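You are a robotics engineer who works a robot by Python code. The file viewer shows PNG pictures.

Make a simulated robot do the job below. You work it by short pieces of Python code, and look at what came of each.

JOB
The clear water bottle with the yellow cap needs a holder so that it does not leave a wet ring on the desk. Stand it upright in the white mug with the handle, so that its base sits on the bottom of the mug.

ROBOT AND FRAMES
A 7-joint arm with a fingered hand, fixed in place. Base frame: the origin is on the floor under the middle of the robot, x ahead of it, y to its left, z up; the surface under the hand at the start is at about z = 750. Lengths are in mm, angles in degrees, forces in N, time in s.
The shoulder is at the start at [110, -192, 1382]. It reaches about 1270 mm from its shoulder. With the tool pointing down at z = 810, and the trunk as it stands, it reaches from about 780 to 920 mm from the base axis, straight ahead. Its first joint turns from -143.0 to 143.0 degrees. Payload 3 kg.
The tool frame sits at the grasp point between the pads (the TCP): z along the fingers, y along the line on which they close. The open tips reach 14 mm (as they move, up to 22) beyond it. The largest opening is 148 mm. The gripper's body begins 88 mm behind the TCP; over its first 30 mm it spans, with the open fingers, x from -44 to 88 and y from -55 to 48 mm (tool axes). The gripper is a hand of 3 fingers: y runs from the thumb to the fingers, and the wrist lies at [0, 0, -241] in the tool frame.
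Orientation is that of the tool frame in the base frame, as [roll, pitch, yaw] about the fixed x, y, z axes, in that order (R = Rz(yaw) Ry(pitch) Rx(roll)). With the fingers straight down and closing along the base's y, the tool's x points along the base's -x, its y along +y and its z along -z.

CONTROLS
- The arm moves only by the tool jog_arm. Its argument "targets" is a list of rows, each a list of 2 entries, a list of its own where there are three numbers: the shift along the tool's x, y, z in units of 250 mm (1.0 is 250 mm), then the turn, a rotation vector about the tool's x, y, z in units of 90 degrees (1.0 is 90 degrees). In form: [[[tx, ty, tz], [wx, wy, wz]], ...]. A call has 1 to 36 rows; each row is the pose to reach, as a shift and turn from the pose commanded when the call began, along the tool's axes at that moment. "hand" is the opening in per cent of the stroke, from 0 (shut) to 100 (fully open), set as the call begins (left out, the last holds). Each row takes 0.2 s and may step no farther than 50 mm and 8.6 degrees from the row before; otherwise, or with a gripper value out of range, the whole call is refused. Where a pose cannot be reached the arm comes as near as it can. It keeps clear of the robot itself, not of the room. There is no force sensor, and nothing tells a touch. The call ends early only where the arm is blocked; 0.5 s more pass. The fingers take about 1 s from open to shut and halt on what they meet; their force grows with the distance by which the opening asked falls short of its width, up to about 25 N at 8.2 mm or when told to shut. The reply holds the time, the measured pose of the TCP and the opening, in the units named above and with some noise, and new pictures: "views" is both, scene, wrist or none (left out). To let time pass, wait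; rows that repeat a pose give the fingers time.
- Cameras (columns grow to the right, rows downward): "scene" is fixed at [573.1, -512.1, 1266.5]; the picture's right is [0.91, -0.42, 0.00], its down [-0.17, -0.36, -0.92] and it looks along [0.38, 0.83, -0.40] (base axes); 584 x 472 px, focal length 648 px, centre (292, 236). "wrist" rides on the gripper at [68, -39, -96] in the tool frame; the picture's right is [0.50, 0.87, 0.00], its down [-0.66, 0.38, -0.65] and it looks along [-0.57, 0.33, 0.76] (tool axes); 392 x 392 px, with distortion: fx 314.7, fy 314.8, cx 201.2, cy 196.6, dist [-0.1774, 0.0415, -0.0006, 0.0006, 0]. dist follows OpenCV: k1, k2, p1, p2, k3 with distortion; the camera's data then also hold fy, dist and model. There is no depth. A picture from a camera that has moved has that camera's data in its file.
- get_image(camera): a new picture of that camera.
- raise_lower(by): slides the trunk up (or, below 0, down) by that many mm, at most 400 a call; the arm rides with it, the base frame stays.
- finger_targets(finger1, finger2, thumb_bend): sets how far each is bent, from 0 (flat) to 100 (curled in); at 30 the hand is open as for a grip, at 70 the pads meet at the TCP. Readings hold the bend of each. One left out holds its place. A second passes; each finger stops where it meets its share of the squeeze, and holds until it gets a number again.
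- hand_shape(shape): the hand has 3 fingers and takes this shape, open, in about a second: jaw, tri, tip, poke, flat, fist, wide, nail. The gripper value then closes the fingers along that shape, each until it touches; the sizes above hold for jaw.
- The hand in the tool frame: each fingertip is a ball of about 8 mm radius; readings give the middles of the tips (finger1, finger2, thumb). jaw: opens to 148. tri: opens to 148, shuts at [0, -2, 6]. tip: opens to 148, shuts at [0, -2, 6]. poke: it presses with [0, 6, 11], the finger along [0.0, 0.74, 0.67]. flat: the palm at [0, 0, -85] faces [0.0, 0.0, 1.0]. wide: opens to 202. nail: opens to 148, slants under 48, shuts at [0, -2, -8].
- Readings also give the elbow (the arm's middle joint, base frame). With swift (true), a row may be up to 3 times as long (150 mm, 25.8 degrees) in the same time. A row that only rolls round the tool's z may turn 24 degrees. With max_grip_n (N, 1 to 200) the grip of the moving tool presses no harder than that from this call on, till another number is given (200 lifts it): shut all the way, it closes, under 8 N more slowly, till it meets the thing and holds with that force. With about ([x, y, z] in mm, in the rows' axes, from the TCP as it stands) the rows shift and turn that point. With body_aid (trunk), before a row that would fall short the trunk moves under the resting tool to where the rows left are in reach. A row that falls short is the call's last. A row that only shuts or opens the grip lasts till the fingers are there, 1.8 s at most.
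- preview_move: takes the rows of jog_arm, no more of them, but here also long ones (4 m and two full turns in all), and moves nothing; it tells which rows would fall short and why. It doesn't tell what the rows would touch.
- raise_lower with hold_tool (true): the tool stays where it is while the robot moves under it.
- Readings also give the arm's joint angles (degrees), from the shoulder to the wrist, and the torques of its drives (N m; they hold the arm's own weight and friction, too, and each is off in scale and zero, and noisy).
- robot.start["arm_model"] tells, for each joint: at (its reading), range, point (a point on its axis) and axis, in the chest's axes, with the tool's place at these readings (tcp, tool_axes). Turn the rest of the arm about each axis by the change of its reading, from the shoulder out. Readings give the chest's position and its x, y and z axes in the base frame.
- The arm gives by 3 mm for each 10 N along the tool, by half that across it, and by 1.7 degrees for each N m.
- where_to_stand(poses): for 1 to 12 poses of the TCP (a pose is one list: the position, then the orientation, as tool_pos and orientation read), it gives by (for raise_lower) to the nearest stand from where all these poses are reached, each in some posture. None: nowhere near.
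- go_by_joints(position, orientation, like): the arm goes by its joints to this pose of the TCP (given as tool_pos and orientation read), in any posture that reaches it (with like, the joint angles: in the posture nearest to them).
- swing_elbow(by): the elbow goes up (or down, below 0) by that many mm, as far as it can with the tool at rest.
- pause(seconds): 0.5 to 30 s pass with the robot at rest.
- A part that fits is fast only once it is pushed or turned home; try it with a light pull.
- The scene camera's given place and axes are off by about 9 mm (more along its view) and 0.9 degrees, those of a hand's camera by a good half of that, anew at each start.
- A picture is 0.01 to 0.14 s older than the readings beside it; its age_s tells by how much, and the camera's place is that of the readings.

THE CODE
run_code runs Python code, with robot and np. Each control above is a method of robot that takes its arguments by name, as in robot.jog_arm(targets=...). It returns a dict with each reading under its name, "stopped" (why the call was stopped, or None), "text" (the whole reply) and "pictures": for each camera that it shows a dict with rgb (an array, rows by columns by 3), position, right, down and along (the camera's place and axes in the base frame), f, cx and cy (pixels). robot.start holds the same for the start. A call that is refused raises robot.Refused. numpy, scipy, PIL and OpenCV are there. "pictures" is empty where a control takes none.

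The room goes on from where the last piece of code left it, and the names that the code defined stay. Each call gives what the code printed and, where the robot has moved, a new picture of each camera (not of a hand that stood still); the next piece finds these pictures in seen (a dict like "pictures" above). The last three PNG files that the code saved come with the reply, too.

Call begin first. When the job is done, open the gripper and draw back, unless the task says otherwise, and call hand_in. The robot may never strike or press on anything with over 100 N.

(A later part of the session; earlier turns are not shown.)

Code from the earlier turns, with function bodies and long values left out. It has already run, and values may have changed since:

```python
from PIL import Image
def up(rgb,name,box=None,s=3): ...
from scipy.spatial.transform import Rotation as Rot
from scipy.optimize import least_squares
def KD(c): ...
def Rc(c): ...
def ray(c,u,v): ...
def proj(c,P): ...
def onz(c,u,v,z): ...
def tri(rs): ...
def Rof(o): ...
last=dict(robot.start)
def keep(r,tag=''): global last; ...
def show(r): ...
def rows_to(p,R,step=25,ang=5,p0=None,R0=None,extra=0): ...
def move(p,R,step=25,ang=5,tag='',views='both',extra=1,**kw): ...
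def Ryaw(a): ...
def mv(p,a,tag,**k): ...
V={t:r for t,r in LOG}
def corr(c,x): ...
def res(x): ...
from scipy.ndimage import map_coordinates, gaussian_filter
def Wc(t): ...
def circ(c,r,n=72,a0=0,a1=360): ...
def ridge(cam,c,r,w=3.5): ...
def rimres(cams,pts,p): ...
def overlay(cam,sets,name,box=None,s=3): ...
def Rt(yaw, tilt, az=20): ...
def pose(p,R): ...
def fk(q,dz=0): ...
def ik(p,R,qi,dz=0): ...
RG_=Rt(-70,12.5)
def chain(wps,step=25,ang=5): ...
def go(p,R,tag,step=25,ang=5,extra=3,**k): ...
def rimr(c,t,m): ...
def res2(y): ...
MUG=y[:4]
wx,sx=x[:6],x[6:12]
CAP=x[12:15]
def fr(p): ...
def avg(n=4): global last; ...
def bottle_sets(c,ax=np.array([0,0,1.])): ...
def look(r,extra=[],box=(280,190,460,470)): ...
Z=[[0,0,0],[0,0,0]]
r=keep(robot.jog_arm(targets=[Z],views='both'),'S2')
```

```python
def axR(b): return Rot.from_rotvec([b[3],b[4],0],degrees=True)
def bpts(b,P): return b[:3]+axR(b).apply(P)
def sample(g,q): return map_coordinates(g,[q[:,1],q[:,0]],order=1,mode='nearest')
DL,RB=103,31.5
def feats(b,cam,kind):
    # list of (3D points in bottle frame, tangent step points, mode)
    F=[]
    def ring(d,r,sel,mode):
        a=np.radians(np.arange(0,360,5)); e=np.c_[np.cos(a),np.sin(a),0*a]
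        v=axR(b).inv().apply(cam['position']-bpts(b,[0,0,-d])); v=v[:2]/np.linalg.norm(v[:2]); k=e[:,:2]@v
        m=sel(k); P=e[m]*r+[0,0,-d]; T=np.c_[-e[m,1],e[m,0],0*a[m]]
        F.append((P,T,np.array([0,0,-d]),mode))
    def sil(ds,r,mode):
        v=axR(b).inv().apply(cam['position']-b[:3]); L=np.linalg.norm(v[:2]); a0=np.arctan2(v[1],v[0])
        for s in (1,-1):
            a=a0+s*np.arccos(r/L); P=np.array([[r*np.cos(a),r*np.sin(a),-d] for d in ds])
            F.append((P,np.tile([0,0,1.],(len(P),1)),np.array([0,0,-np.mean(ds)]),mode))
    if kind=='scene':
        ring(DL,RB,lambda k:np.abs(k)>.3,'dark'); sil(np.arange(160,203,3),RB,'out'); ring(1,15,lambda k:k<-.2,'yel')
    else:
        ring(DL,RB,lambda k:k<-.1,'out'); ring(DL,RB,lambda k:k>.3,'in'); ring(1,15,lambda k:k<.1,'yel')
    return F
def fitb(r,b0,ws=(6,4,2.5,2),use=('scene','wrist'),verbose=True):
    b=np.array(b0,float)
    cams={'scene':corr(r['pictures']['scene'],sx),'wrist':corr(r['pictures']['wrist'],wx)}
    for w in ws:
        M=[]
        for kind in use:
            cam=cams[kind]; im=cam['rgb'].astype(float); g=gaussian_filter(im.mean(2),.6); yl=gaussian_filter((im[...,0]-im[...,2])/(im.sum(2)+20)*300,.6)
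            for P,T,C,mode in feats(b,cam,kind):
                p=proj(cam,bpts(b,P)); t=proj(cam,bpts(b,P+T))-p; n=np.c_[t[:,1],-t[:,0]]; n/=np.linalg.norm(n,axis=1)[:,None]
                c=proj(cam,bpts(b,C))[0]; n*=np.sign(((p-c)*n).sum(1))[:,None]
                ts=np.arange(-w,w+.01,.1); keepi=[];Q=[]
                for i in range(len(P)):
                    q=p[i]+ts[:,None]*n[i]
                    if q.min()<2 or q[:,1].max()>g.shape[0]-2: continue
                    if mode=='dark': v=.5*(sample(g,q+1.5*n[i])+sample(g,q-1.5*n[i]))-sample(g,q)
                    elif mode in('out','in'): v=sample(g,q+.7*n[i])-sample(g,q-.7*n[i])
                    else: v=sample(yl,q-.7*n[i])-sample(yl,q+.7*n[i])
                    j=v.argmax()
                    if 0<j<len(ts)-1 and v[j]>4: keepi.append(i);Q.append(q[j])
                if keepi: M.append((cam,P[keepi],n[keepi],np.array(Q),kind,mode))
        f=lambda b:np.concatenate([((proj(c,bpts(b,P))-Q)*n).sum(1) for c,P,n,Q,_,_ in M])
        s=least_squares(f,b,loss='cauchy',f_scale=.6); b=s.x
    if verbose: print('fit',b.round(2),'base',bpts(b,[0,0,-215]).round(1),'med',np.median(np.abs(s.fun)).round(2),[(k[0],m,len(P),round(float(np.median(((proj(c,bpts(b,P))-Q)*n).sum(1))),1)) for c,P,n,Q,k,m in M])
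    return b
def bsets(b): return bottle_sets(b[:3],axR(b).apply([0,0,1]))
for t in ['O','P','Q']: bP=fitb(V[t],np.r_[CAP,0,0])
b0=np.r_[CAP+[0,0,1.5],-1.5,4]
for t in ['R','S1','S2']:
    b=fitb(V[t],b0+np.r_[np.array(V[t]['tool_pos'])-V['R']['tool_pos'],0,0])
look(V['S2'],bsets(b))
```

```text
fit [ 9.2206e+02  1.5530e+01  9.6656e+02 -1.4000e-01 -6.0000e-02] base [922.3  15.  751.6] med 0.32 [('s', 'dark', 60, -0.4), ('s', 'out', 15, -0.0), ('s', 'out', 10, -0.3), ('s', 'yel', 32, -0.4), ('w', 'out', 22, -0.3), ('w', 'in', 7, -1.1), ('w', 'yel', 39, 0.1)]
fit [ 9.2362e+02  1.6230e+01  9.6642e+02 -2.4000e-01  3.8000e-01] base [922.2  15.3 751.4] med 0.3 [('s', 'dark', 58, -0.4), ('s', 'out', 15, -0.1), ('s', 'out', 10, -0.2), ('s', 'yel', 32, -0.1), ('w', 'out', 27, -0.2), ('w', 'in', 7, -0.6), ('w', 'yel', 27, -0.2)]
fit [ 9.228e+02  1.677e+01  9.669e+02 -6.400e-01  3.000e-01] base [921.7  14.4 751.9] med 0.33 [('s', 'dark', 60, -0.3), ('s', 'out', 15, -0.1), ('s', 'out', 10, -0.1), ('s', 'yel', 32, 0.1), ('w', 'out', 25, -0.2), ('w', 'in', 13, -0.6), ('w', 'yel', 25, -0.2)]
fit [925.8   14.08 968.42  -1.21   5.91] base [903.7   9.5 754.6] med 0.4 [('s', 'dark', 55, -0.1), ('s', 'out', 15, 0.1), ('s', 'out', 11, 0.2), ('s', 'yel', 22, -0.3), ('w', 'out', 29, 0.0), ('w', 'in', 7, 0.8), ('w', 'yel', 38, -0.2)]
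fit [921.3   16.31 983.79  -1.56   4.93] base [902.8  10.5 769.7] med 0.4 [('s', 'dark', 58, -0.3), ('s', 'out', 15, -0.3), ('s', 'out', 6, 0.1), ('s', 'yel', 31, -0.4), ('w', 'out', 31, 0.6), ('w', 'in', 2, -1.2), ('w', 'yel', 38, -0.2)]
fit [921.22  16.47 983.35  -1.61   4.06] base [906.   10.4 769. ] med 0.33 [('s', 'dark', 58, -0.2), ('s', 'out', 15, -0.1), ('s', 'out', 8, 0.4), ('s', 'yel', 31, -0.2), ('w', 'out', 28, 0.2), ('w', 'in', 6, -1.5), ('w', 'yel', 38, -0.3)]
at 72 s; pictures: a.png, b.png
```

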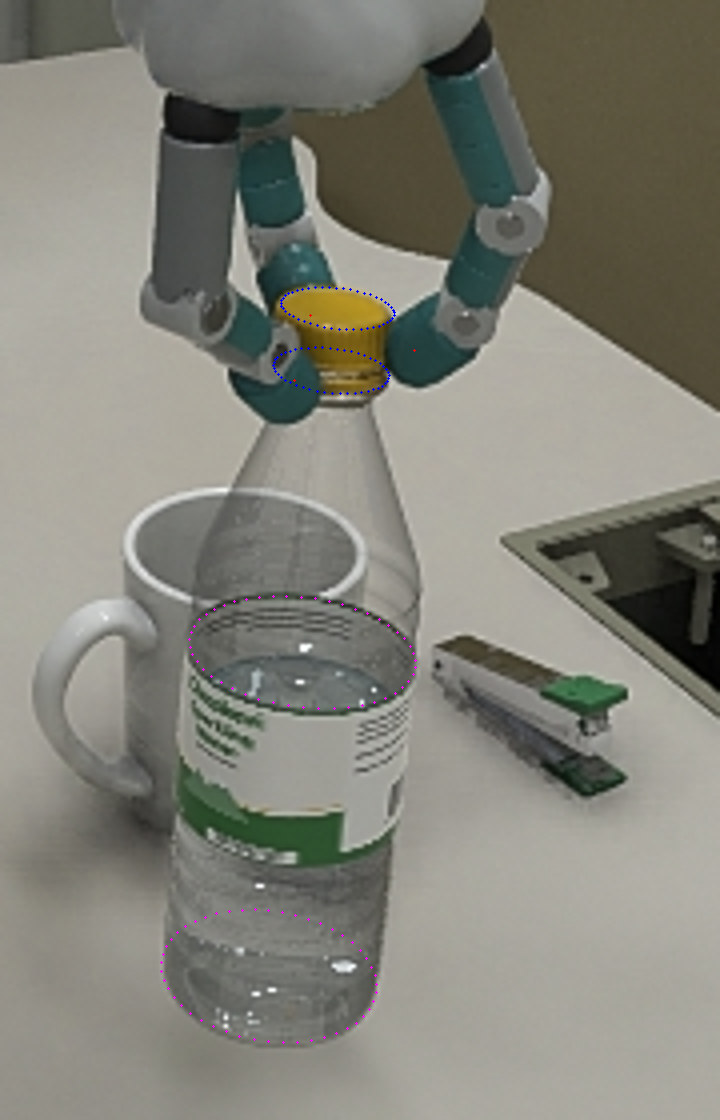

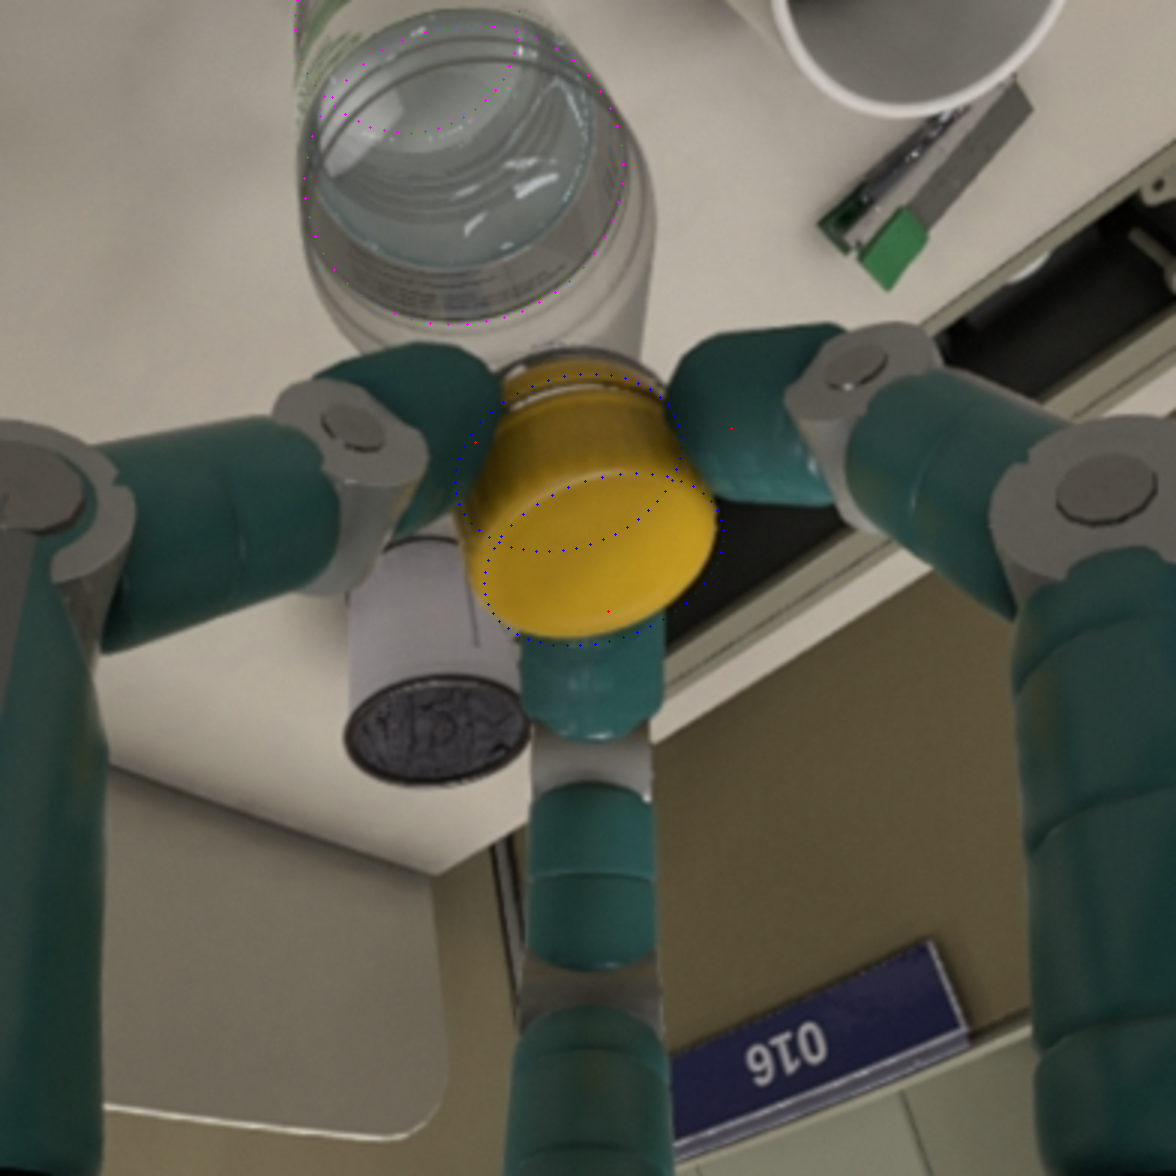

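```python
np.set_printoptions(suppress=True)
def inhand(r,b):
    R=Rof(r['orientation']); return R.inv().apply(b[:3]-r['tool_pos']),R.inv().apply(axR(b).apply([0,0,1]))
def predict(r,ih):
    R=Rof(r['orientation']); a=R.apply(ih[1]); w=Rot.align_vectors([a],[[0,0,1]])[0].as_rotvec(degrees=True)
    return np.r_[np.array(r['tool_pos'])+R.apply(ih[0]),w[:2]]
ih=inhand(V['S2'],b)
R1=axR(b).inv()*Rof(V['S2']['orientation'])
print(robot.preview_move(targets=chain([([922,16,985],R1),([922,16,1075],R1),([956,120,1075],R1),([956,120,965],R1)],30,10))['text'])
r=go([922,16,985],R1,'T',step=5,ang=1,extra=5)
b=fitb(r,predict(r,ih)); print(predict(r,ih).round(2)); look(r,bsets(b))
```

```text
every row is in reach
fingertips at the last pose, as now bent (base frame): [[960.0, 140.0, 964.0], [972.0, 108.0, 964.0], [940.0, 114.0, 956.0]]
T None [920.9, 16.8, 986.8] [163.5, -0.2, 109.7] err deg [-0.08  0.47 -0.4 ] 27.6 [32.7, 27.5, -32.1, 6.9, -9.9, -32.5, 7.9]
fit [924.13  15.06 992.88   0.53   1.11] base [920.   17.  777.9] med 0.45 [('s', 'dark', 58, -0.2), ('s', 'out', 15, -0.1), ('s', 'out', 3, 1.5), ('s', 'yel', 19, -0.2), ('w', 'out', 33, 0.0), ('w', 'in', 13, 1.2), ('w', 'yel', 36, -0.0)]
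[919.77  16.35 995.49  -0.08   0.47]
at 75 s; pictures: scene, wrist, a.png, b.png
```

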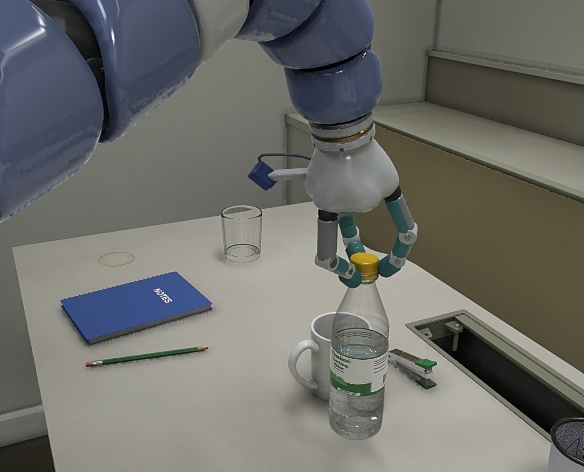

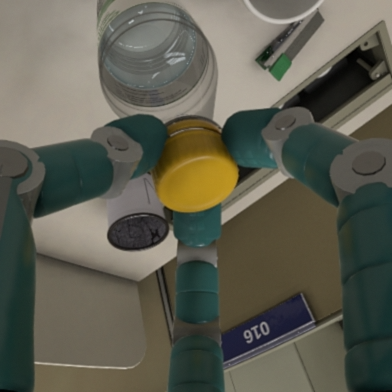

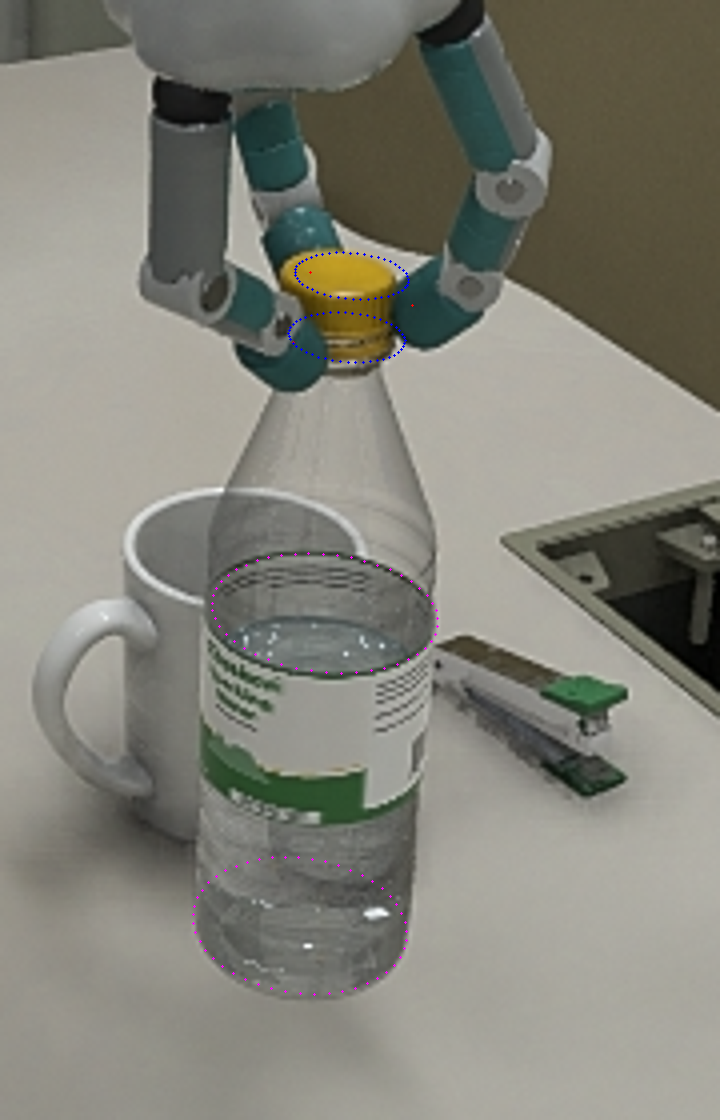

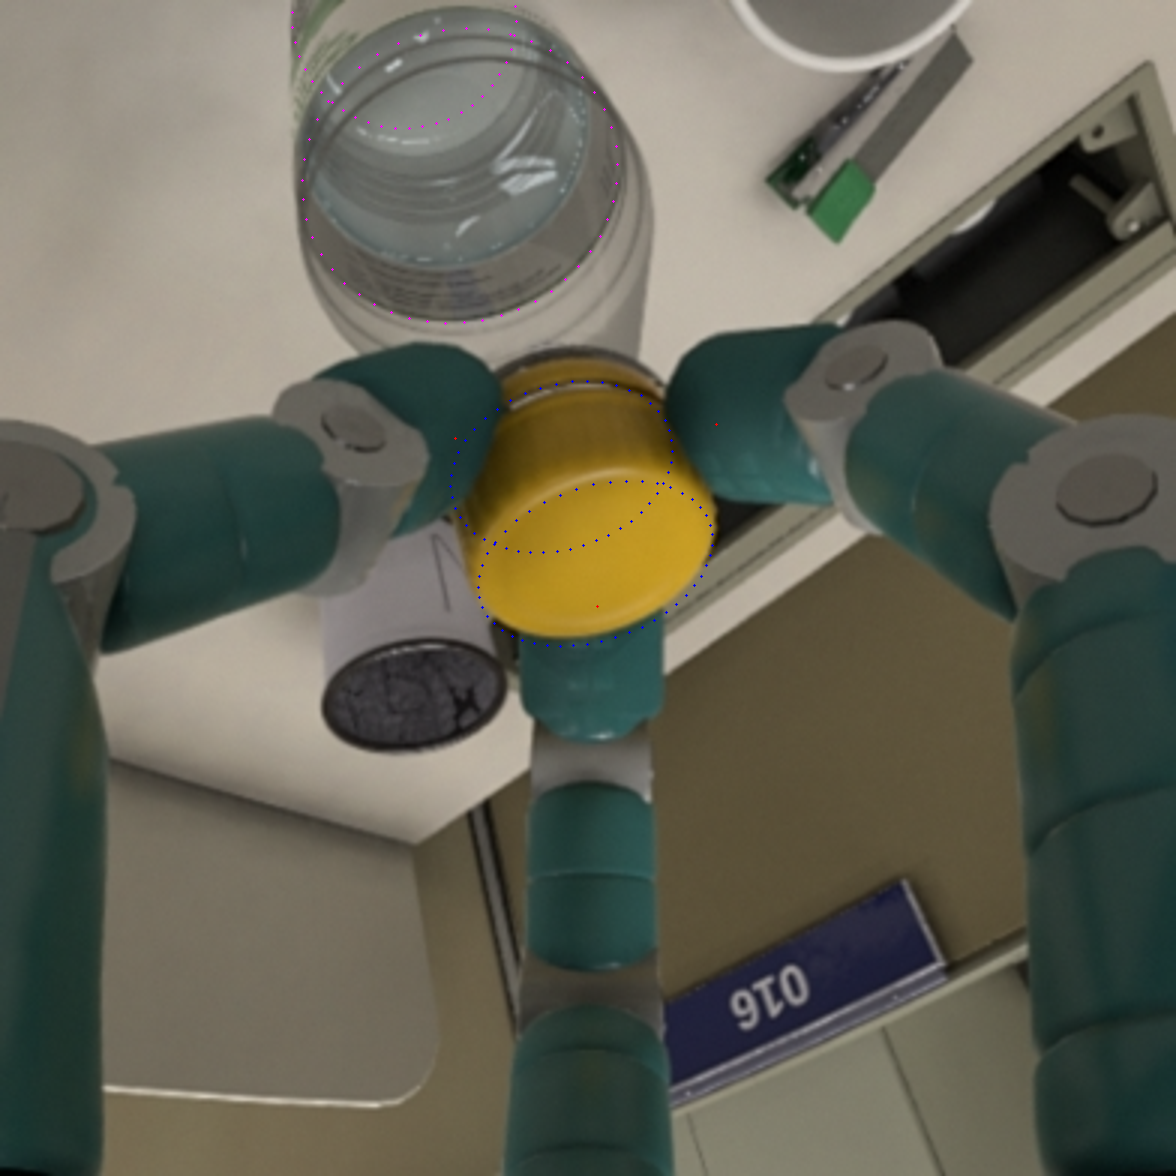

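```python
GEO=dict(DLs=103,RLs=31.5,DLw=103,RLw=31.5,RS=31.5,RCs=15,RCw=15)
def feats(b,cam,kind,G):
    F=[]
    def ring(d,r,sel,mode,key):
        a=np.radians(np.arange(0,360,5)); e=np.c_[np.cos(a),np.sin(a),0*a]
        v=axR(b).inv().apply(cam['position']-b[:3]); v=v[:2]/np.linalg.norm(v[:2]); k=e[:,:2]@v
        m=sel(k); F.append((e[m],np.full(m.sum(),d,float),r,np.c_[-e[m,1],e[m,0],0*a[m]],mode,key))
    def sil(ds,r,mode,key):
        v=axR(b).inv().apply(cam['position']-b[:3]); L=np.linalg.norm(v[:2]); a0=np.arctan2(v[1],v[0])
        for s in (1,-1):
            a=a0+s*np.arccos(r/L); F.append((np.tile([np.cos(a),np.sin(a),0],(len(ds),1)),np.array(ds,float),r,np.tile([0,0,1.],(len(ds),1)),mode,key))
    if kind=='scene':
        ring(G['DLs'],G['RLs'],lambda k:np.abs(k)>.2,'dark',('DLs','RLs')); sil(np.arange(160,203,2),G['RS'],'out',(None,'RS')); ring(1,G['RCs'],lambda k:k<0.05,'yel',(None,'RCs'))
    else:
        ring(G['DLw'],G['RLw'],lambda k:k<-.1,'out',('DLw','RLw')); ring(G['DLw'],G['RLw'],lambda k:k>.6,'in',('DLw','RLw')); ring(1,G['RCw'],lambda k:k<.1,'yel',(None,'RCw'))
    return F
def P3(e,d,r): return e*r-np.c_[0*d,0*d,d]
def match(cam,kind,b,G,w):
    M=[];im=cam['rgb'].astype(float); g=gaussian_filter(im.mean(2),.6); yl=gaussian_filter((im[...,0]-im[...,2])/(im.sum(2)+20)*300,.6)
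    for e,d,r,T,mode,key in feats(b,cam,kind,G):
        P=P3(e,d,r);p=proj(cam,bpts(b,P)); t=proj(cam,bpts(b,P+T))-p; n=np.c_[t[:,1],-t[:,0]]; n/=np.linalg.norm(n,axis=1)[:,None]
        n*=np.sign(((proj(cam,bpts(b,P+e))-p)*n).sum(1))[:,None]
        ww=w*(2 if kind=='wrist' else 1)
        ts=np.arange(-ww,ww+.01,.1); k=[];Q=[]
        for i in range(len(P)):
            q=p[i]+ts[:,None]*n[i]
            if p[i].min()<3 or q[:,1].max()>g.shape[0]-2: continue
            if mode=='dark': v=.5*(sample(g,q+1.5*n[i])+sample(g,q-1.5*n[i]))-sample(g,q)
            elif mode in('out','in'): v=sample(g,q+.7*n[i])-sample(g,q-.7*n[i])
            else: v=sample(yl,q-.7*n[i])-sample(yl,q+.7*n[i])
            j=v.argmax()
            if 0<j<len(ts)-1 and v[j]>(15 if mode=='yel' else 4): k.append(i);Q.append(q[j])
        if k: M.append((kind,mode,key,e[k],d[k],r,n[k],np.array(Q)))
    return M
def mres(cam,m,b,G):
    kind,mode,key,e,d,r,n,Q=m
    if key[0]: d=np.full(len(e),G[key[0]])
    return ((proj(cam,bpts(b,P3(e,d,G[key[1]])))-Q)*n).sum(1)
ref=['J','N','O','P'];keys=list(GEO);z=np.r_[CAP,list(GEO.values()),np.zeros(6*len(ref))]
for w in (3,2,1.5):
    G=dict(zip(keys,z[3:10]));bb=np.r_[z[:3],0,0];ee=z[10:].reshape(-1,6)
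    MS=[match(corr(V[t]['pictures']['wrist'],wx+ee[i]),'wrist',bb,G,w) for i,t in enumerate(ref)]
    c0=corr(V['N']['pictures']['scene'],sx);M0=match(c0,'scene',bb,G,w)
    def f(z):
        G=dict(zip(keys,z[3:10]));bb=np.r_[z[:3],0,0];ee=z[10:].reshape(-1,6)
        o=[mres(c0,m,bb,G) for m in M0]
        for i,t in enumerate(ref):
            c=corr(V[t]['pictures']['wrist'],wx+ee[i]); o+=[mres(c,m,bb,G)*.5 for m in MS[i]]+[ee[i]/[.7,.7,.7,.15,.15,.15]*.5]
        return np.concatenate(o+[(z[:3]-CAP)/[.3,.3,1]])
    s=least_squares(f,z,loss='soft_l1',f_scale=.5);z=s.x
print(z[:3].round(2),dict(zip(keys,z[3:10].round(2))),z[10:].reshape(-1,6).round(2),np.median(np.abs(s.fun)))
GEO=dict(zip(keys,z[3:10]))
def fitb(r,b0,ws=(3,2,1.5)):
    z=np.r_[b0,np.zeros(6)];cs=corr(r['pictures']['scene'],sx);W0=r['pictures']['wrist']
    for w in ws:
        Ms=match(cs,'scene',z[:5],GEO,w);Mw=match(corr(W0,wx+z[5:]),'wrist',z[:5],GEO,w)
        def f(z):
            c=corr(W0,wx+z[5:])
            return np.concatenate([mres(cs,m,z[:5],GEO) for m in Ms]+[mres(c,m,z[:5],GEO)*.4 for m in Mw]+[z[5:]/[.7,.7,.7,.15,.15,.15]])
        s=least_squares(f,z,loss='soft_l1',f_scale=.4);z=s.x
    b=z[:5];print('fit',b.round(2),'base',bpts(b,[0,0,-215]).round(1),'cam',z[5:].round(1),[(m[0][0],m[1],len(m[3]),round(float(np.median(np.abs(mres(cs if m[0]=='scene' else corr(W0,wx+z[5:]),m,b,GEO)))),1)) for m in Ms+Mw])
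    return b
for t in ['N','O','P','Q']: fitb(V[t],np.r_[CAP,0,0])
b=fitb(V['S2'],[921.2,16.5,983,-1.6,4.1]); ih=inhand(V['S2'],b)
b=fitb(V['T'],predict(V['T'],ih)); look(V['T'],bsets(b))
```

```text
[922.47  15.63 966.97] {'DLs': np.float64(103.97), 'RLs': np.float64(32.07), 'DLw': np.float64(105.36), 'RLw': np.float64(33.14), 'RS': np.float64(31.65), 'RCs': np.float64(14.69), 'RCw': np.float64(14.85)} [[ 0.14  1.1   0.27 -0.01  0.09  0.09]
 [ 0.26  0.89 -0.17 -0.1   0.06  0.05]
 [ 0.35  0.27 -0.1   0.02 -0.    0.03]
 [-2.37 -1.34  1.29  0.27 -0.09 -0.12]] 0.15192303409559677
fit [922.56  15.56 966.88   0.13  -0.04] base [922.7  16.  751.9] cam [ 0.1  0.5 -0.  -0.   0.   0. ] [('s', 'dark', 63, 0.2), ('s', 'out', 22, 0.1), ('s', 'out', 14, 0.2), ('s', 'yel', 38, 0.1), ('w', 'out', 21, 0.6), ('w', 'in', 3, 0.7), ('w', 'yel', 38, 0.2)]
fit [922.53  15.33 967.03   0.12   0.01] base [922.5  15.8 752. ] cam [ 0.1  0.5 -0.   0.  -0.  -0. ] [('s', 'dark', 63, 0.2), ('s', 'out', 22, 0.1), ('s', 'out', 14, 0.2), ('s', 'yel', 38, 0.1), ('w', 'out', 28, 0.3), ('w', 'in', 9, 0.2), ('w', 'yel', 39, 0.1)]
fit [921.48  14.78 968.1   -0.24   0.05] base [921.3  13.9 753.1] cam [-3.2 -0.1  0.5  0.2  0.   0. ] [('s', 'dark', 63, 0.2), ('s', 'out', 22, 0.1), ('s', 'out', 14, 0.3), ('s', 'yel', 38, 0.4), ('w', 'out', 33, 0.7), ('w', 'in', 21, 0.4), ('w', 'yel', 38, 0.5)]
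fit [920.92  14.46 968.46  -0.29  -0.04] base [921.1  13.4 753.5] cam [-3.6 -0.1  0.2  0.2  0.   0. ] [('s', 'dark', 62, 0.2), ('s', 'out', 22, 0.1), ('s', 'out', 14, 0.3), ('s', 'yel', 38, 0.4), ('w', 'out', 33, 0.8), ('w', 'in', 21, 0.4), ('w', 'yel', 38, 0.4)]
fit [918.9   15.89 984.92  -1.83   3.54] base [905.6   9.  770.4] cam [-1.4  0.1  0.1  0.2  0.   0. ] [('s', 'dark', 63, 0.2), ('s', 'out', 22, 0.2), ('s', 'out', 9, 0.2), ('s', 'yel', 37, 0.4), ('w', 'out', 32, 0.5), ('w', 'in', 15, 0.7), ('w', 'yel', 38, 0.3)]
fit [918.84  14.87 995.61  -0.38   0.13] base [918.4  13.4 780.6] cam [-3.1  0.2  0.1  0.2  0.1  0. ] [('s', 'dark', 63, 0.2), ('s', 'out', 22, 0.1), ('s', 'out', 2, 0.6), ('s', 'yel', 38, 0.5), ('w', 'out', 33, 0.5), ('w', 'in', 15, 0.8), ('w', 'yel', 38, 0.5)]
at 75 s; pictures: a.png, b.png
```

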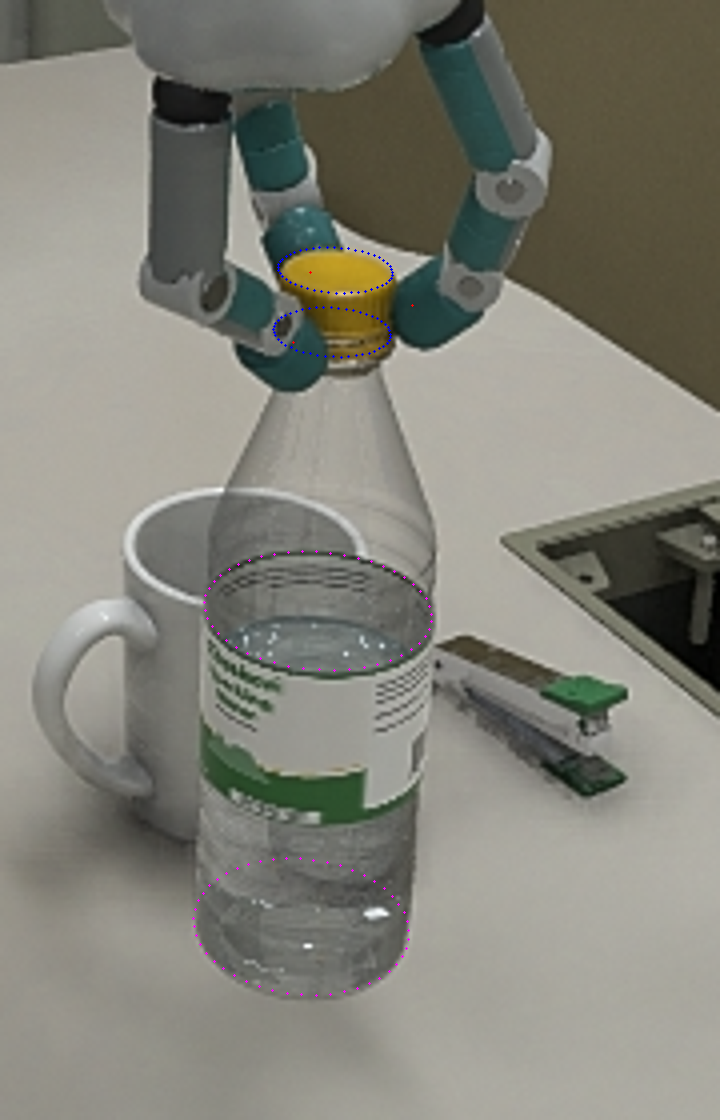

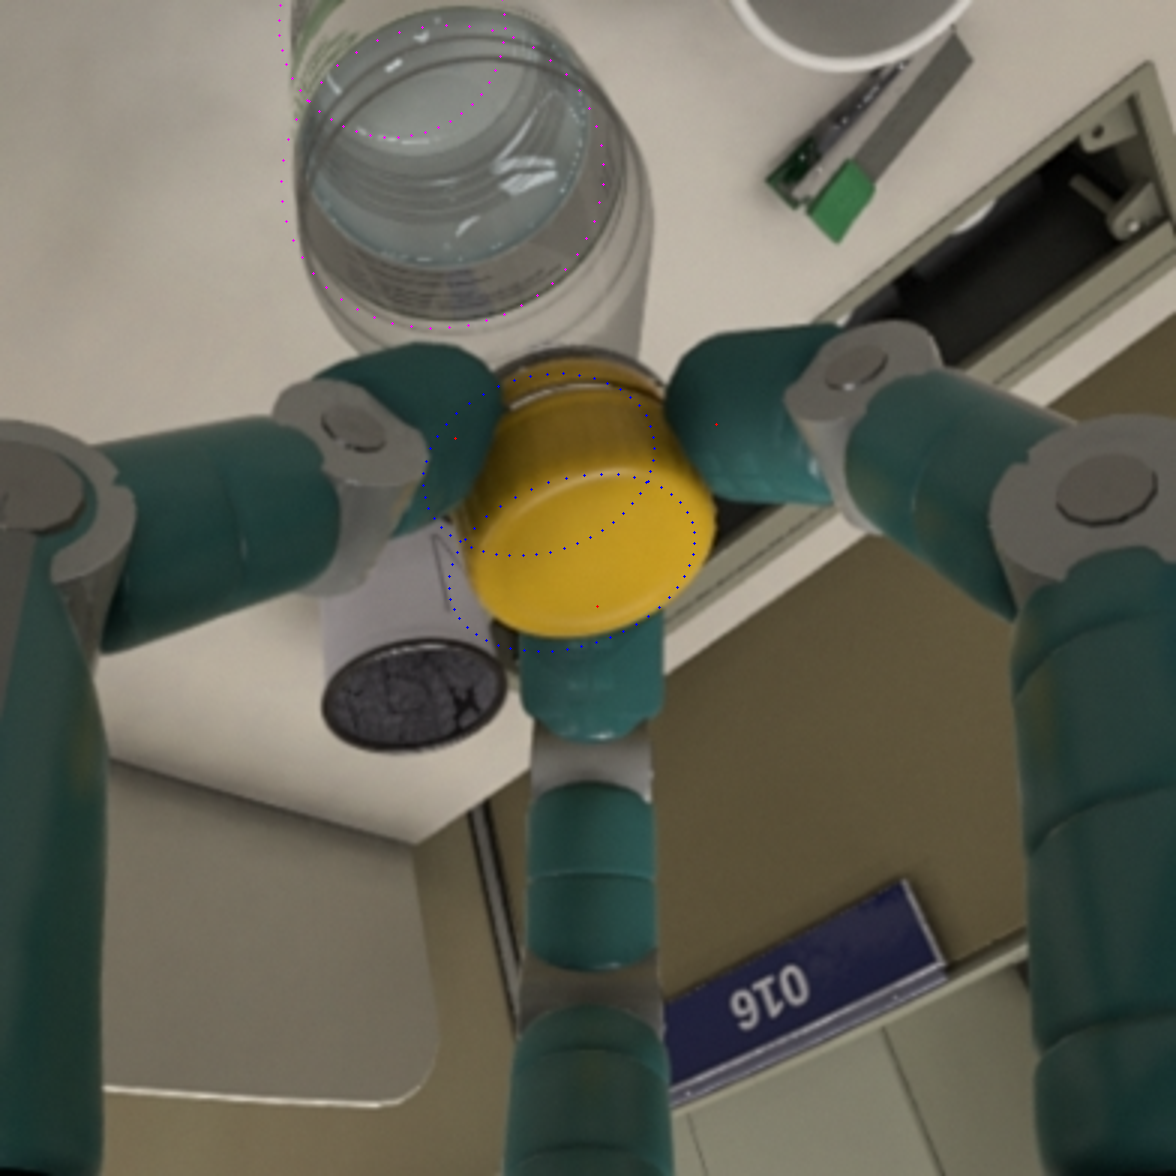

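```python
def rob(v,s=.4): return np.sign(v)*np.sqrt(2*s*s*(np.sqrt(1+(v/s)**2)-1))
def fitb(r,b0,ws=(3,2,1.5),mug=True):
    z=np.r_[b0,np.zeros(6)];cs=corr(r['pictures']['scene'],sx);W0=r['pictures']['wrist']
    for w in ws:
        Ms=match(cs,'scene',z[:5],GEO,w);Mw=match(corr(W0,wx+z[5:]),'wrist',z[:5],GEO,w)
        def f(z):
            c=corr(W0,wx+z[5:])
            return np.concatenate([rob(mres(cs,m,z[:5],GEO))*.6 for m in Ms]+[rob(mres(c,m,z[:5],GEO)*.4)*.6 for m in Mw]+[z[5:]/[.6,.6,.6,.15,.15,.15]])
        s=least_squares(f,z);z=s.x
    b=z[:5];print('fit',b.round(2),'base',bpts(b,[0,0,-215]).round(1),'cam',z[5:].round(1),[(m[0][0],m[1],len(m[3]),round(float(np.median(np.abs(mres(cs if m[0]=='scene' else corr(W0,wx+z[5:]),m,b,GEO)))),1)) for m in Ms+Mw])
    return b
for t in ['O','P']: fitb(V[t],np.r_[CAP,0,0])
b=fitb(V['T'],b); ih=inhand(V['T'],b)
r=go([922,16,1076],R1,'U',step=10,extra=3)
b=fitb(r,predict(r,ih)); print(predict(r,ih).round(2)); ih=inhand(r,b)
look(r,bsets(b),box=(270,130,450,420))
```

```text
fit [922.49  15.43 966.94   0.12  -0.03] base [922.6  15.9 751.9] cam [ 0.1  0.2  0.   0.  -0.  -0. ] [('s', 'dark', 63, 0.2), ('s', 'out', 22, 0.1), ('s', 'out', 14, 0.2), ('s', 'yel', 38, 0.1), ('w', 'out', 28, 0.4), ('w', 'in', 9, 0.2), ('w', 'yel', 39, 0.2)]
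fit [923.09  16.58 966.93  -0.29   0.22] base [922.3  15.5 751.9] cam [-0.5 -0.4  0.3 -0.   0.1  0. ] [('s', 'dark', 63, 0.3), ('s', 'out', 22, 0.1), ('s', 'out', 14, 0.3), ('s', 'yel', 37, 0.3), ('w', 'out', 33, 0.5), ('w', 'in', 21, 0.7), ('w', 'yel', 35, 1.8)]
fit [920.62  16.77 994.45  -0.41   0.32] base [919.4  15.2 779.5] cam [-0.5 -0.4  0.2 -0.   0.1  0. ] [('s', 'dark', 64, 0.3), ('s', 'out', 22, 0.1), ('s', 'out', 2, 0.7), ('s', 'yel', 38, 0.6), ('w', 'out', 33, 0.7), ('w', 'in', 18, 0.7), ('w', 'yel', 37, 1.0)]
U None [922.7, 14.5, 1073.8] [163.0, -0.1, 110.2] err deg [-0.01 -0.04  0.1 ] 27.5 [31.0, 31.6, -29.9, 7.2, 1.5, -34.8, 9.7]
fit [ 922.05   13.75 1082.93   -0.51    0.12] base [921.6  11.8 867.9] cam [-0.4  0.   0.3  0.1  0.1  0. ] [('s', 'dark', 64, 0.4), ('s', 'out', 20, 0.1), ('s', 'out', 7, 1.4), ('s', 'yel', 34, 1.1), ('w', 'out', 32, 0.7), ('w', 'in', 20, 1.7), ('w', 'yel', 38, 0.5)]
[ 922.36   14.45 1081.45   -0.33   -0.19]
at 77 s; pictures: scene, wrist, a.png, b.png
```

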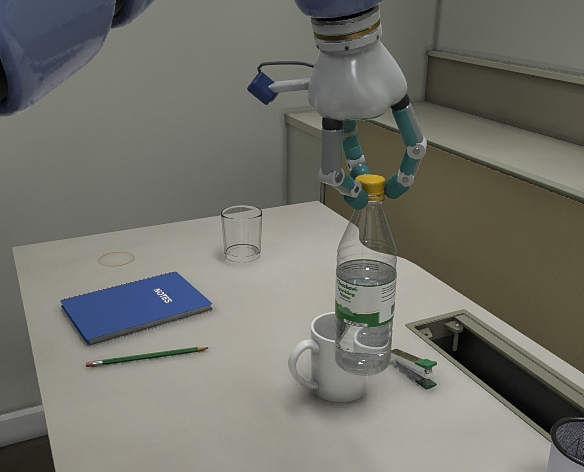

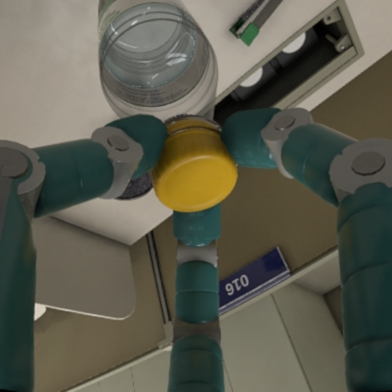

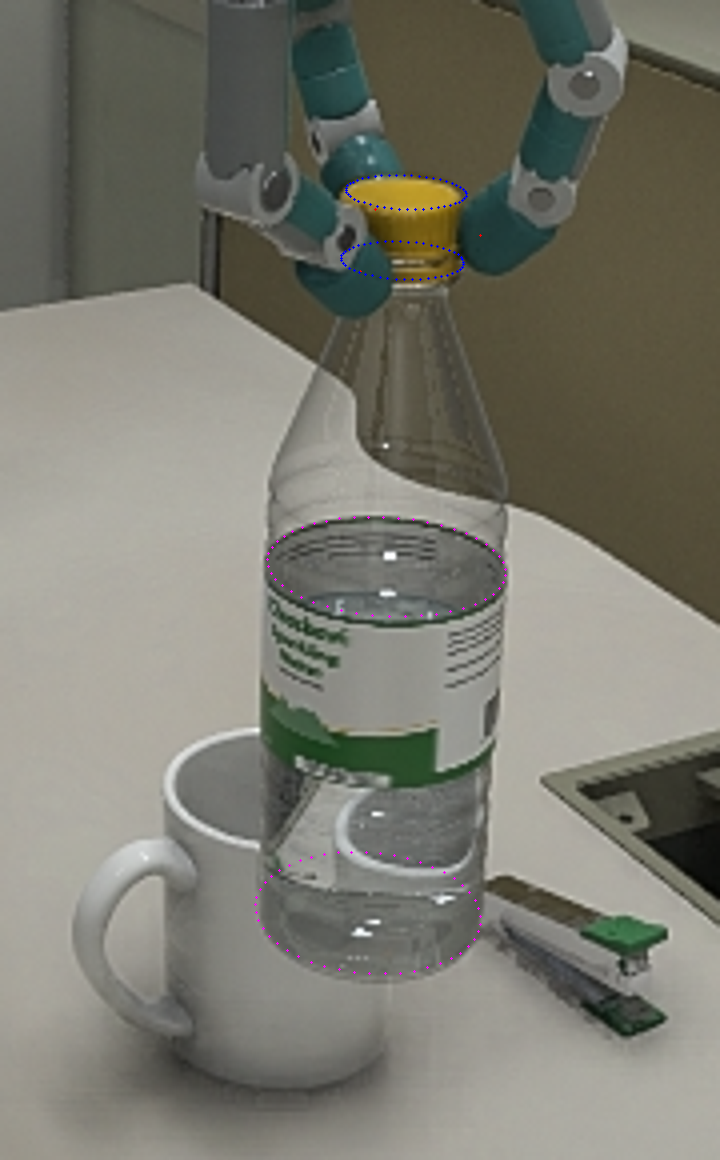

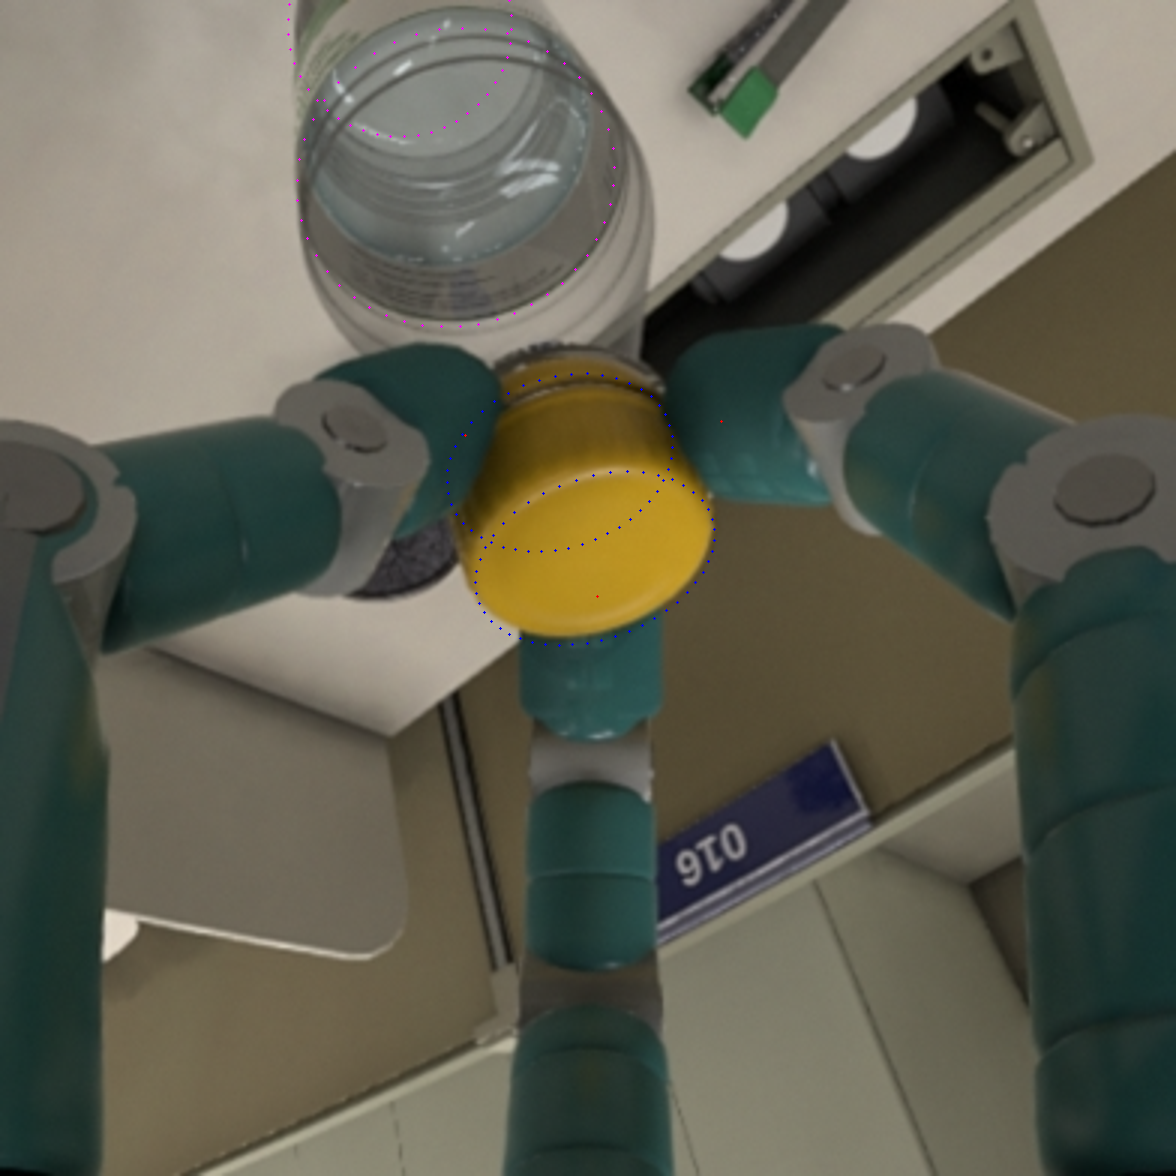

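```python
ims=[]
for t,bb in [('N',np.r_[CAP,0,0]),('R',[923,15,968,0,0]),('T',[920.6,16.8,994.5,0,0]),('U',b)]:
    c=corr(V[t]['pictures']['scene'],sx);u,v=proj(c,np.array(bb[:3],float))[0].astype(int)
    ims.append(overlay(c,[],None,(u-25,v-12,u+25,v+53),7))
Image.fromarray(np.hstack(ims)).save('a.png')
Image.fromarray(np.hstack([overlay(V[t]['pictures']['wrist'],[],None,(140,100,250,220),4) for t in ['Q','R','U']])).save('b.png')
```

```text
at 77 s; pictures: a.png, b.png
```

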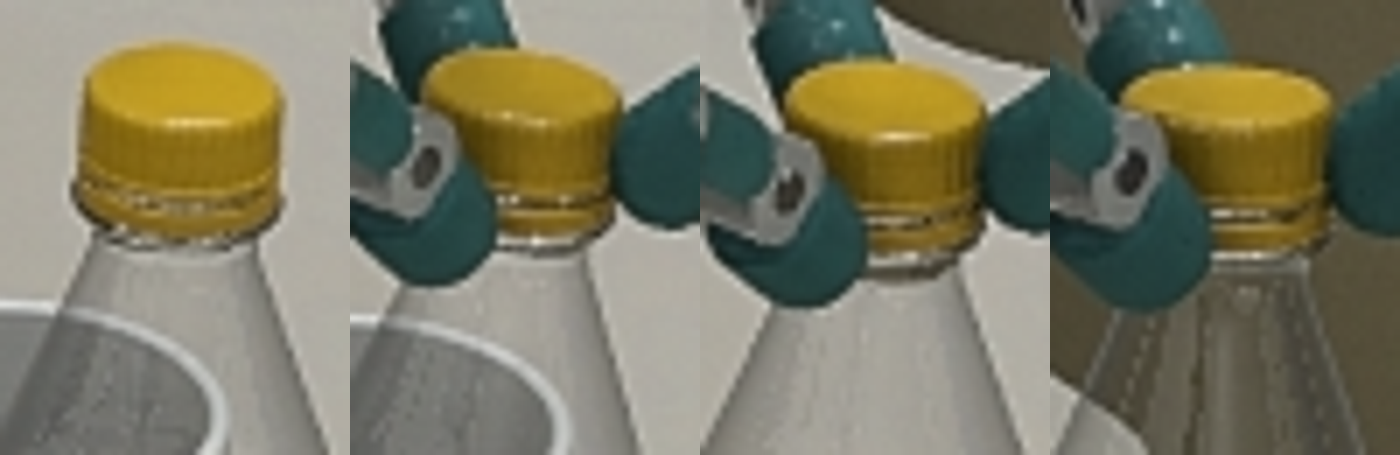

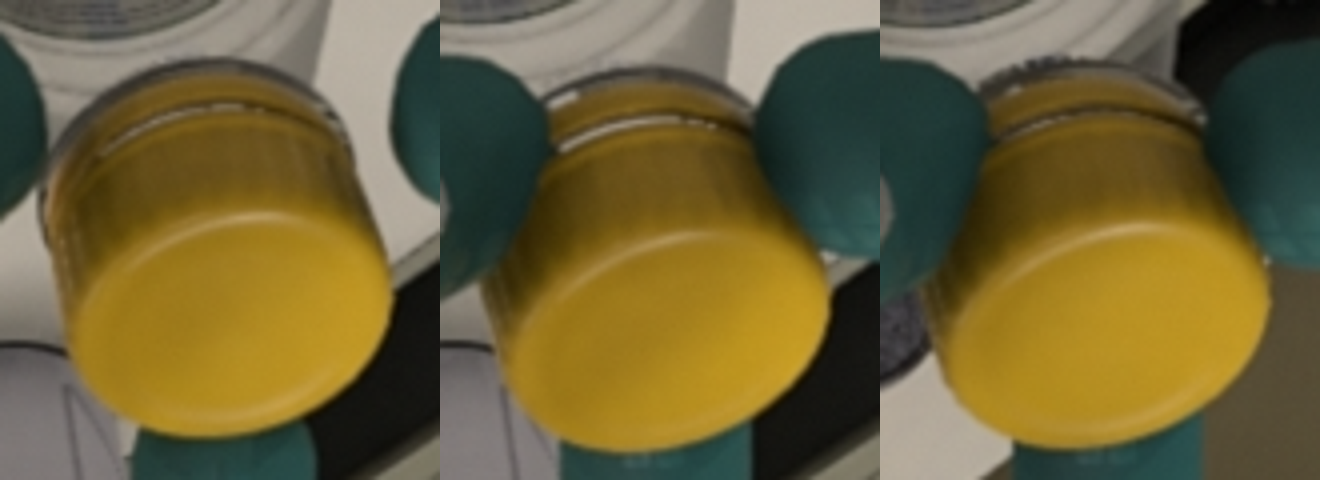

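```python
R2=Rot.from_rotvec([.4,-.15,0],degrees=True)*R1
r=go([957.7,121,1075],R2,'W',step=8,extra=4)
b=fitb(r,predict(r,ih)); print(predict(r,ih).round(2), 'mug',MUG)
look(r,bsets(b)+[(circ(MUG,MUG[3]),(255,0,0))],box=(260,120,440,410))
```

```text
W None [954.6, 122.3, 1076.6] [162.9, -0.5, 110.3] err deg [0.   0.16 0.2 ] 27.6 [3.3, 34.1, -15.7, 3.6, 4.2, -32.5, 9.4]
fit [ 955.55  122.02 1085.63    0.81   -0.43] base [957.2 125.  870.7] cam [-0.3 -0.2  0.1 -0.   0.1  0. ] [('s', 'dark', 52, 0.6), ('s', 'out', 22, 0.3), ('s', 'out', 22, 0.4), ('s', 'yel', 36, 0.7), ('w', 'out', 26, 1.0), ('w', 'in', 16, 1.2), ('w', 'yel', 38, 0.3)]
[ 953.96  121.48 1085.72   -0.1     0.16] mug [957.30371761 120.68296378 846.46275442  37.91300514]
at 81 s; pictures: scene, wrist, a.png, b.png
```

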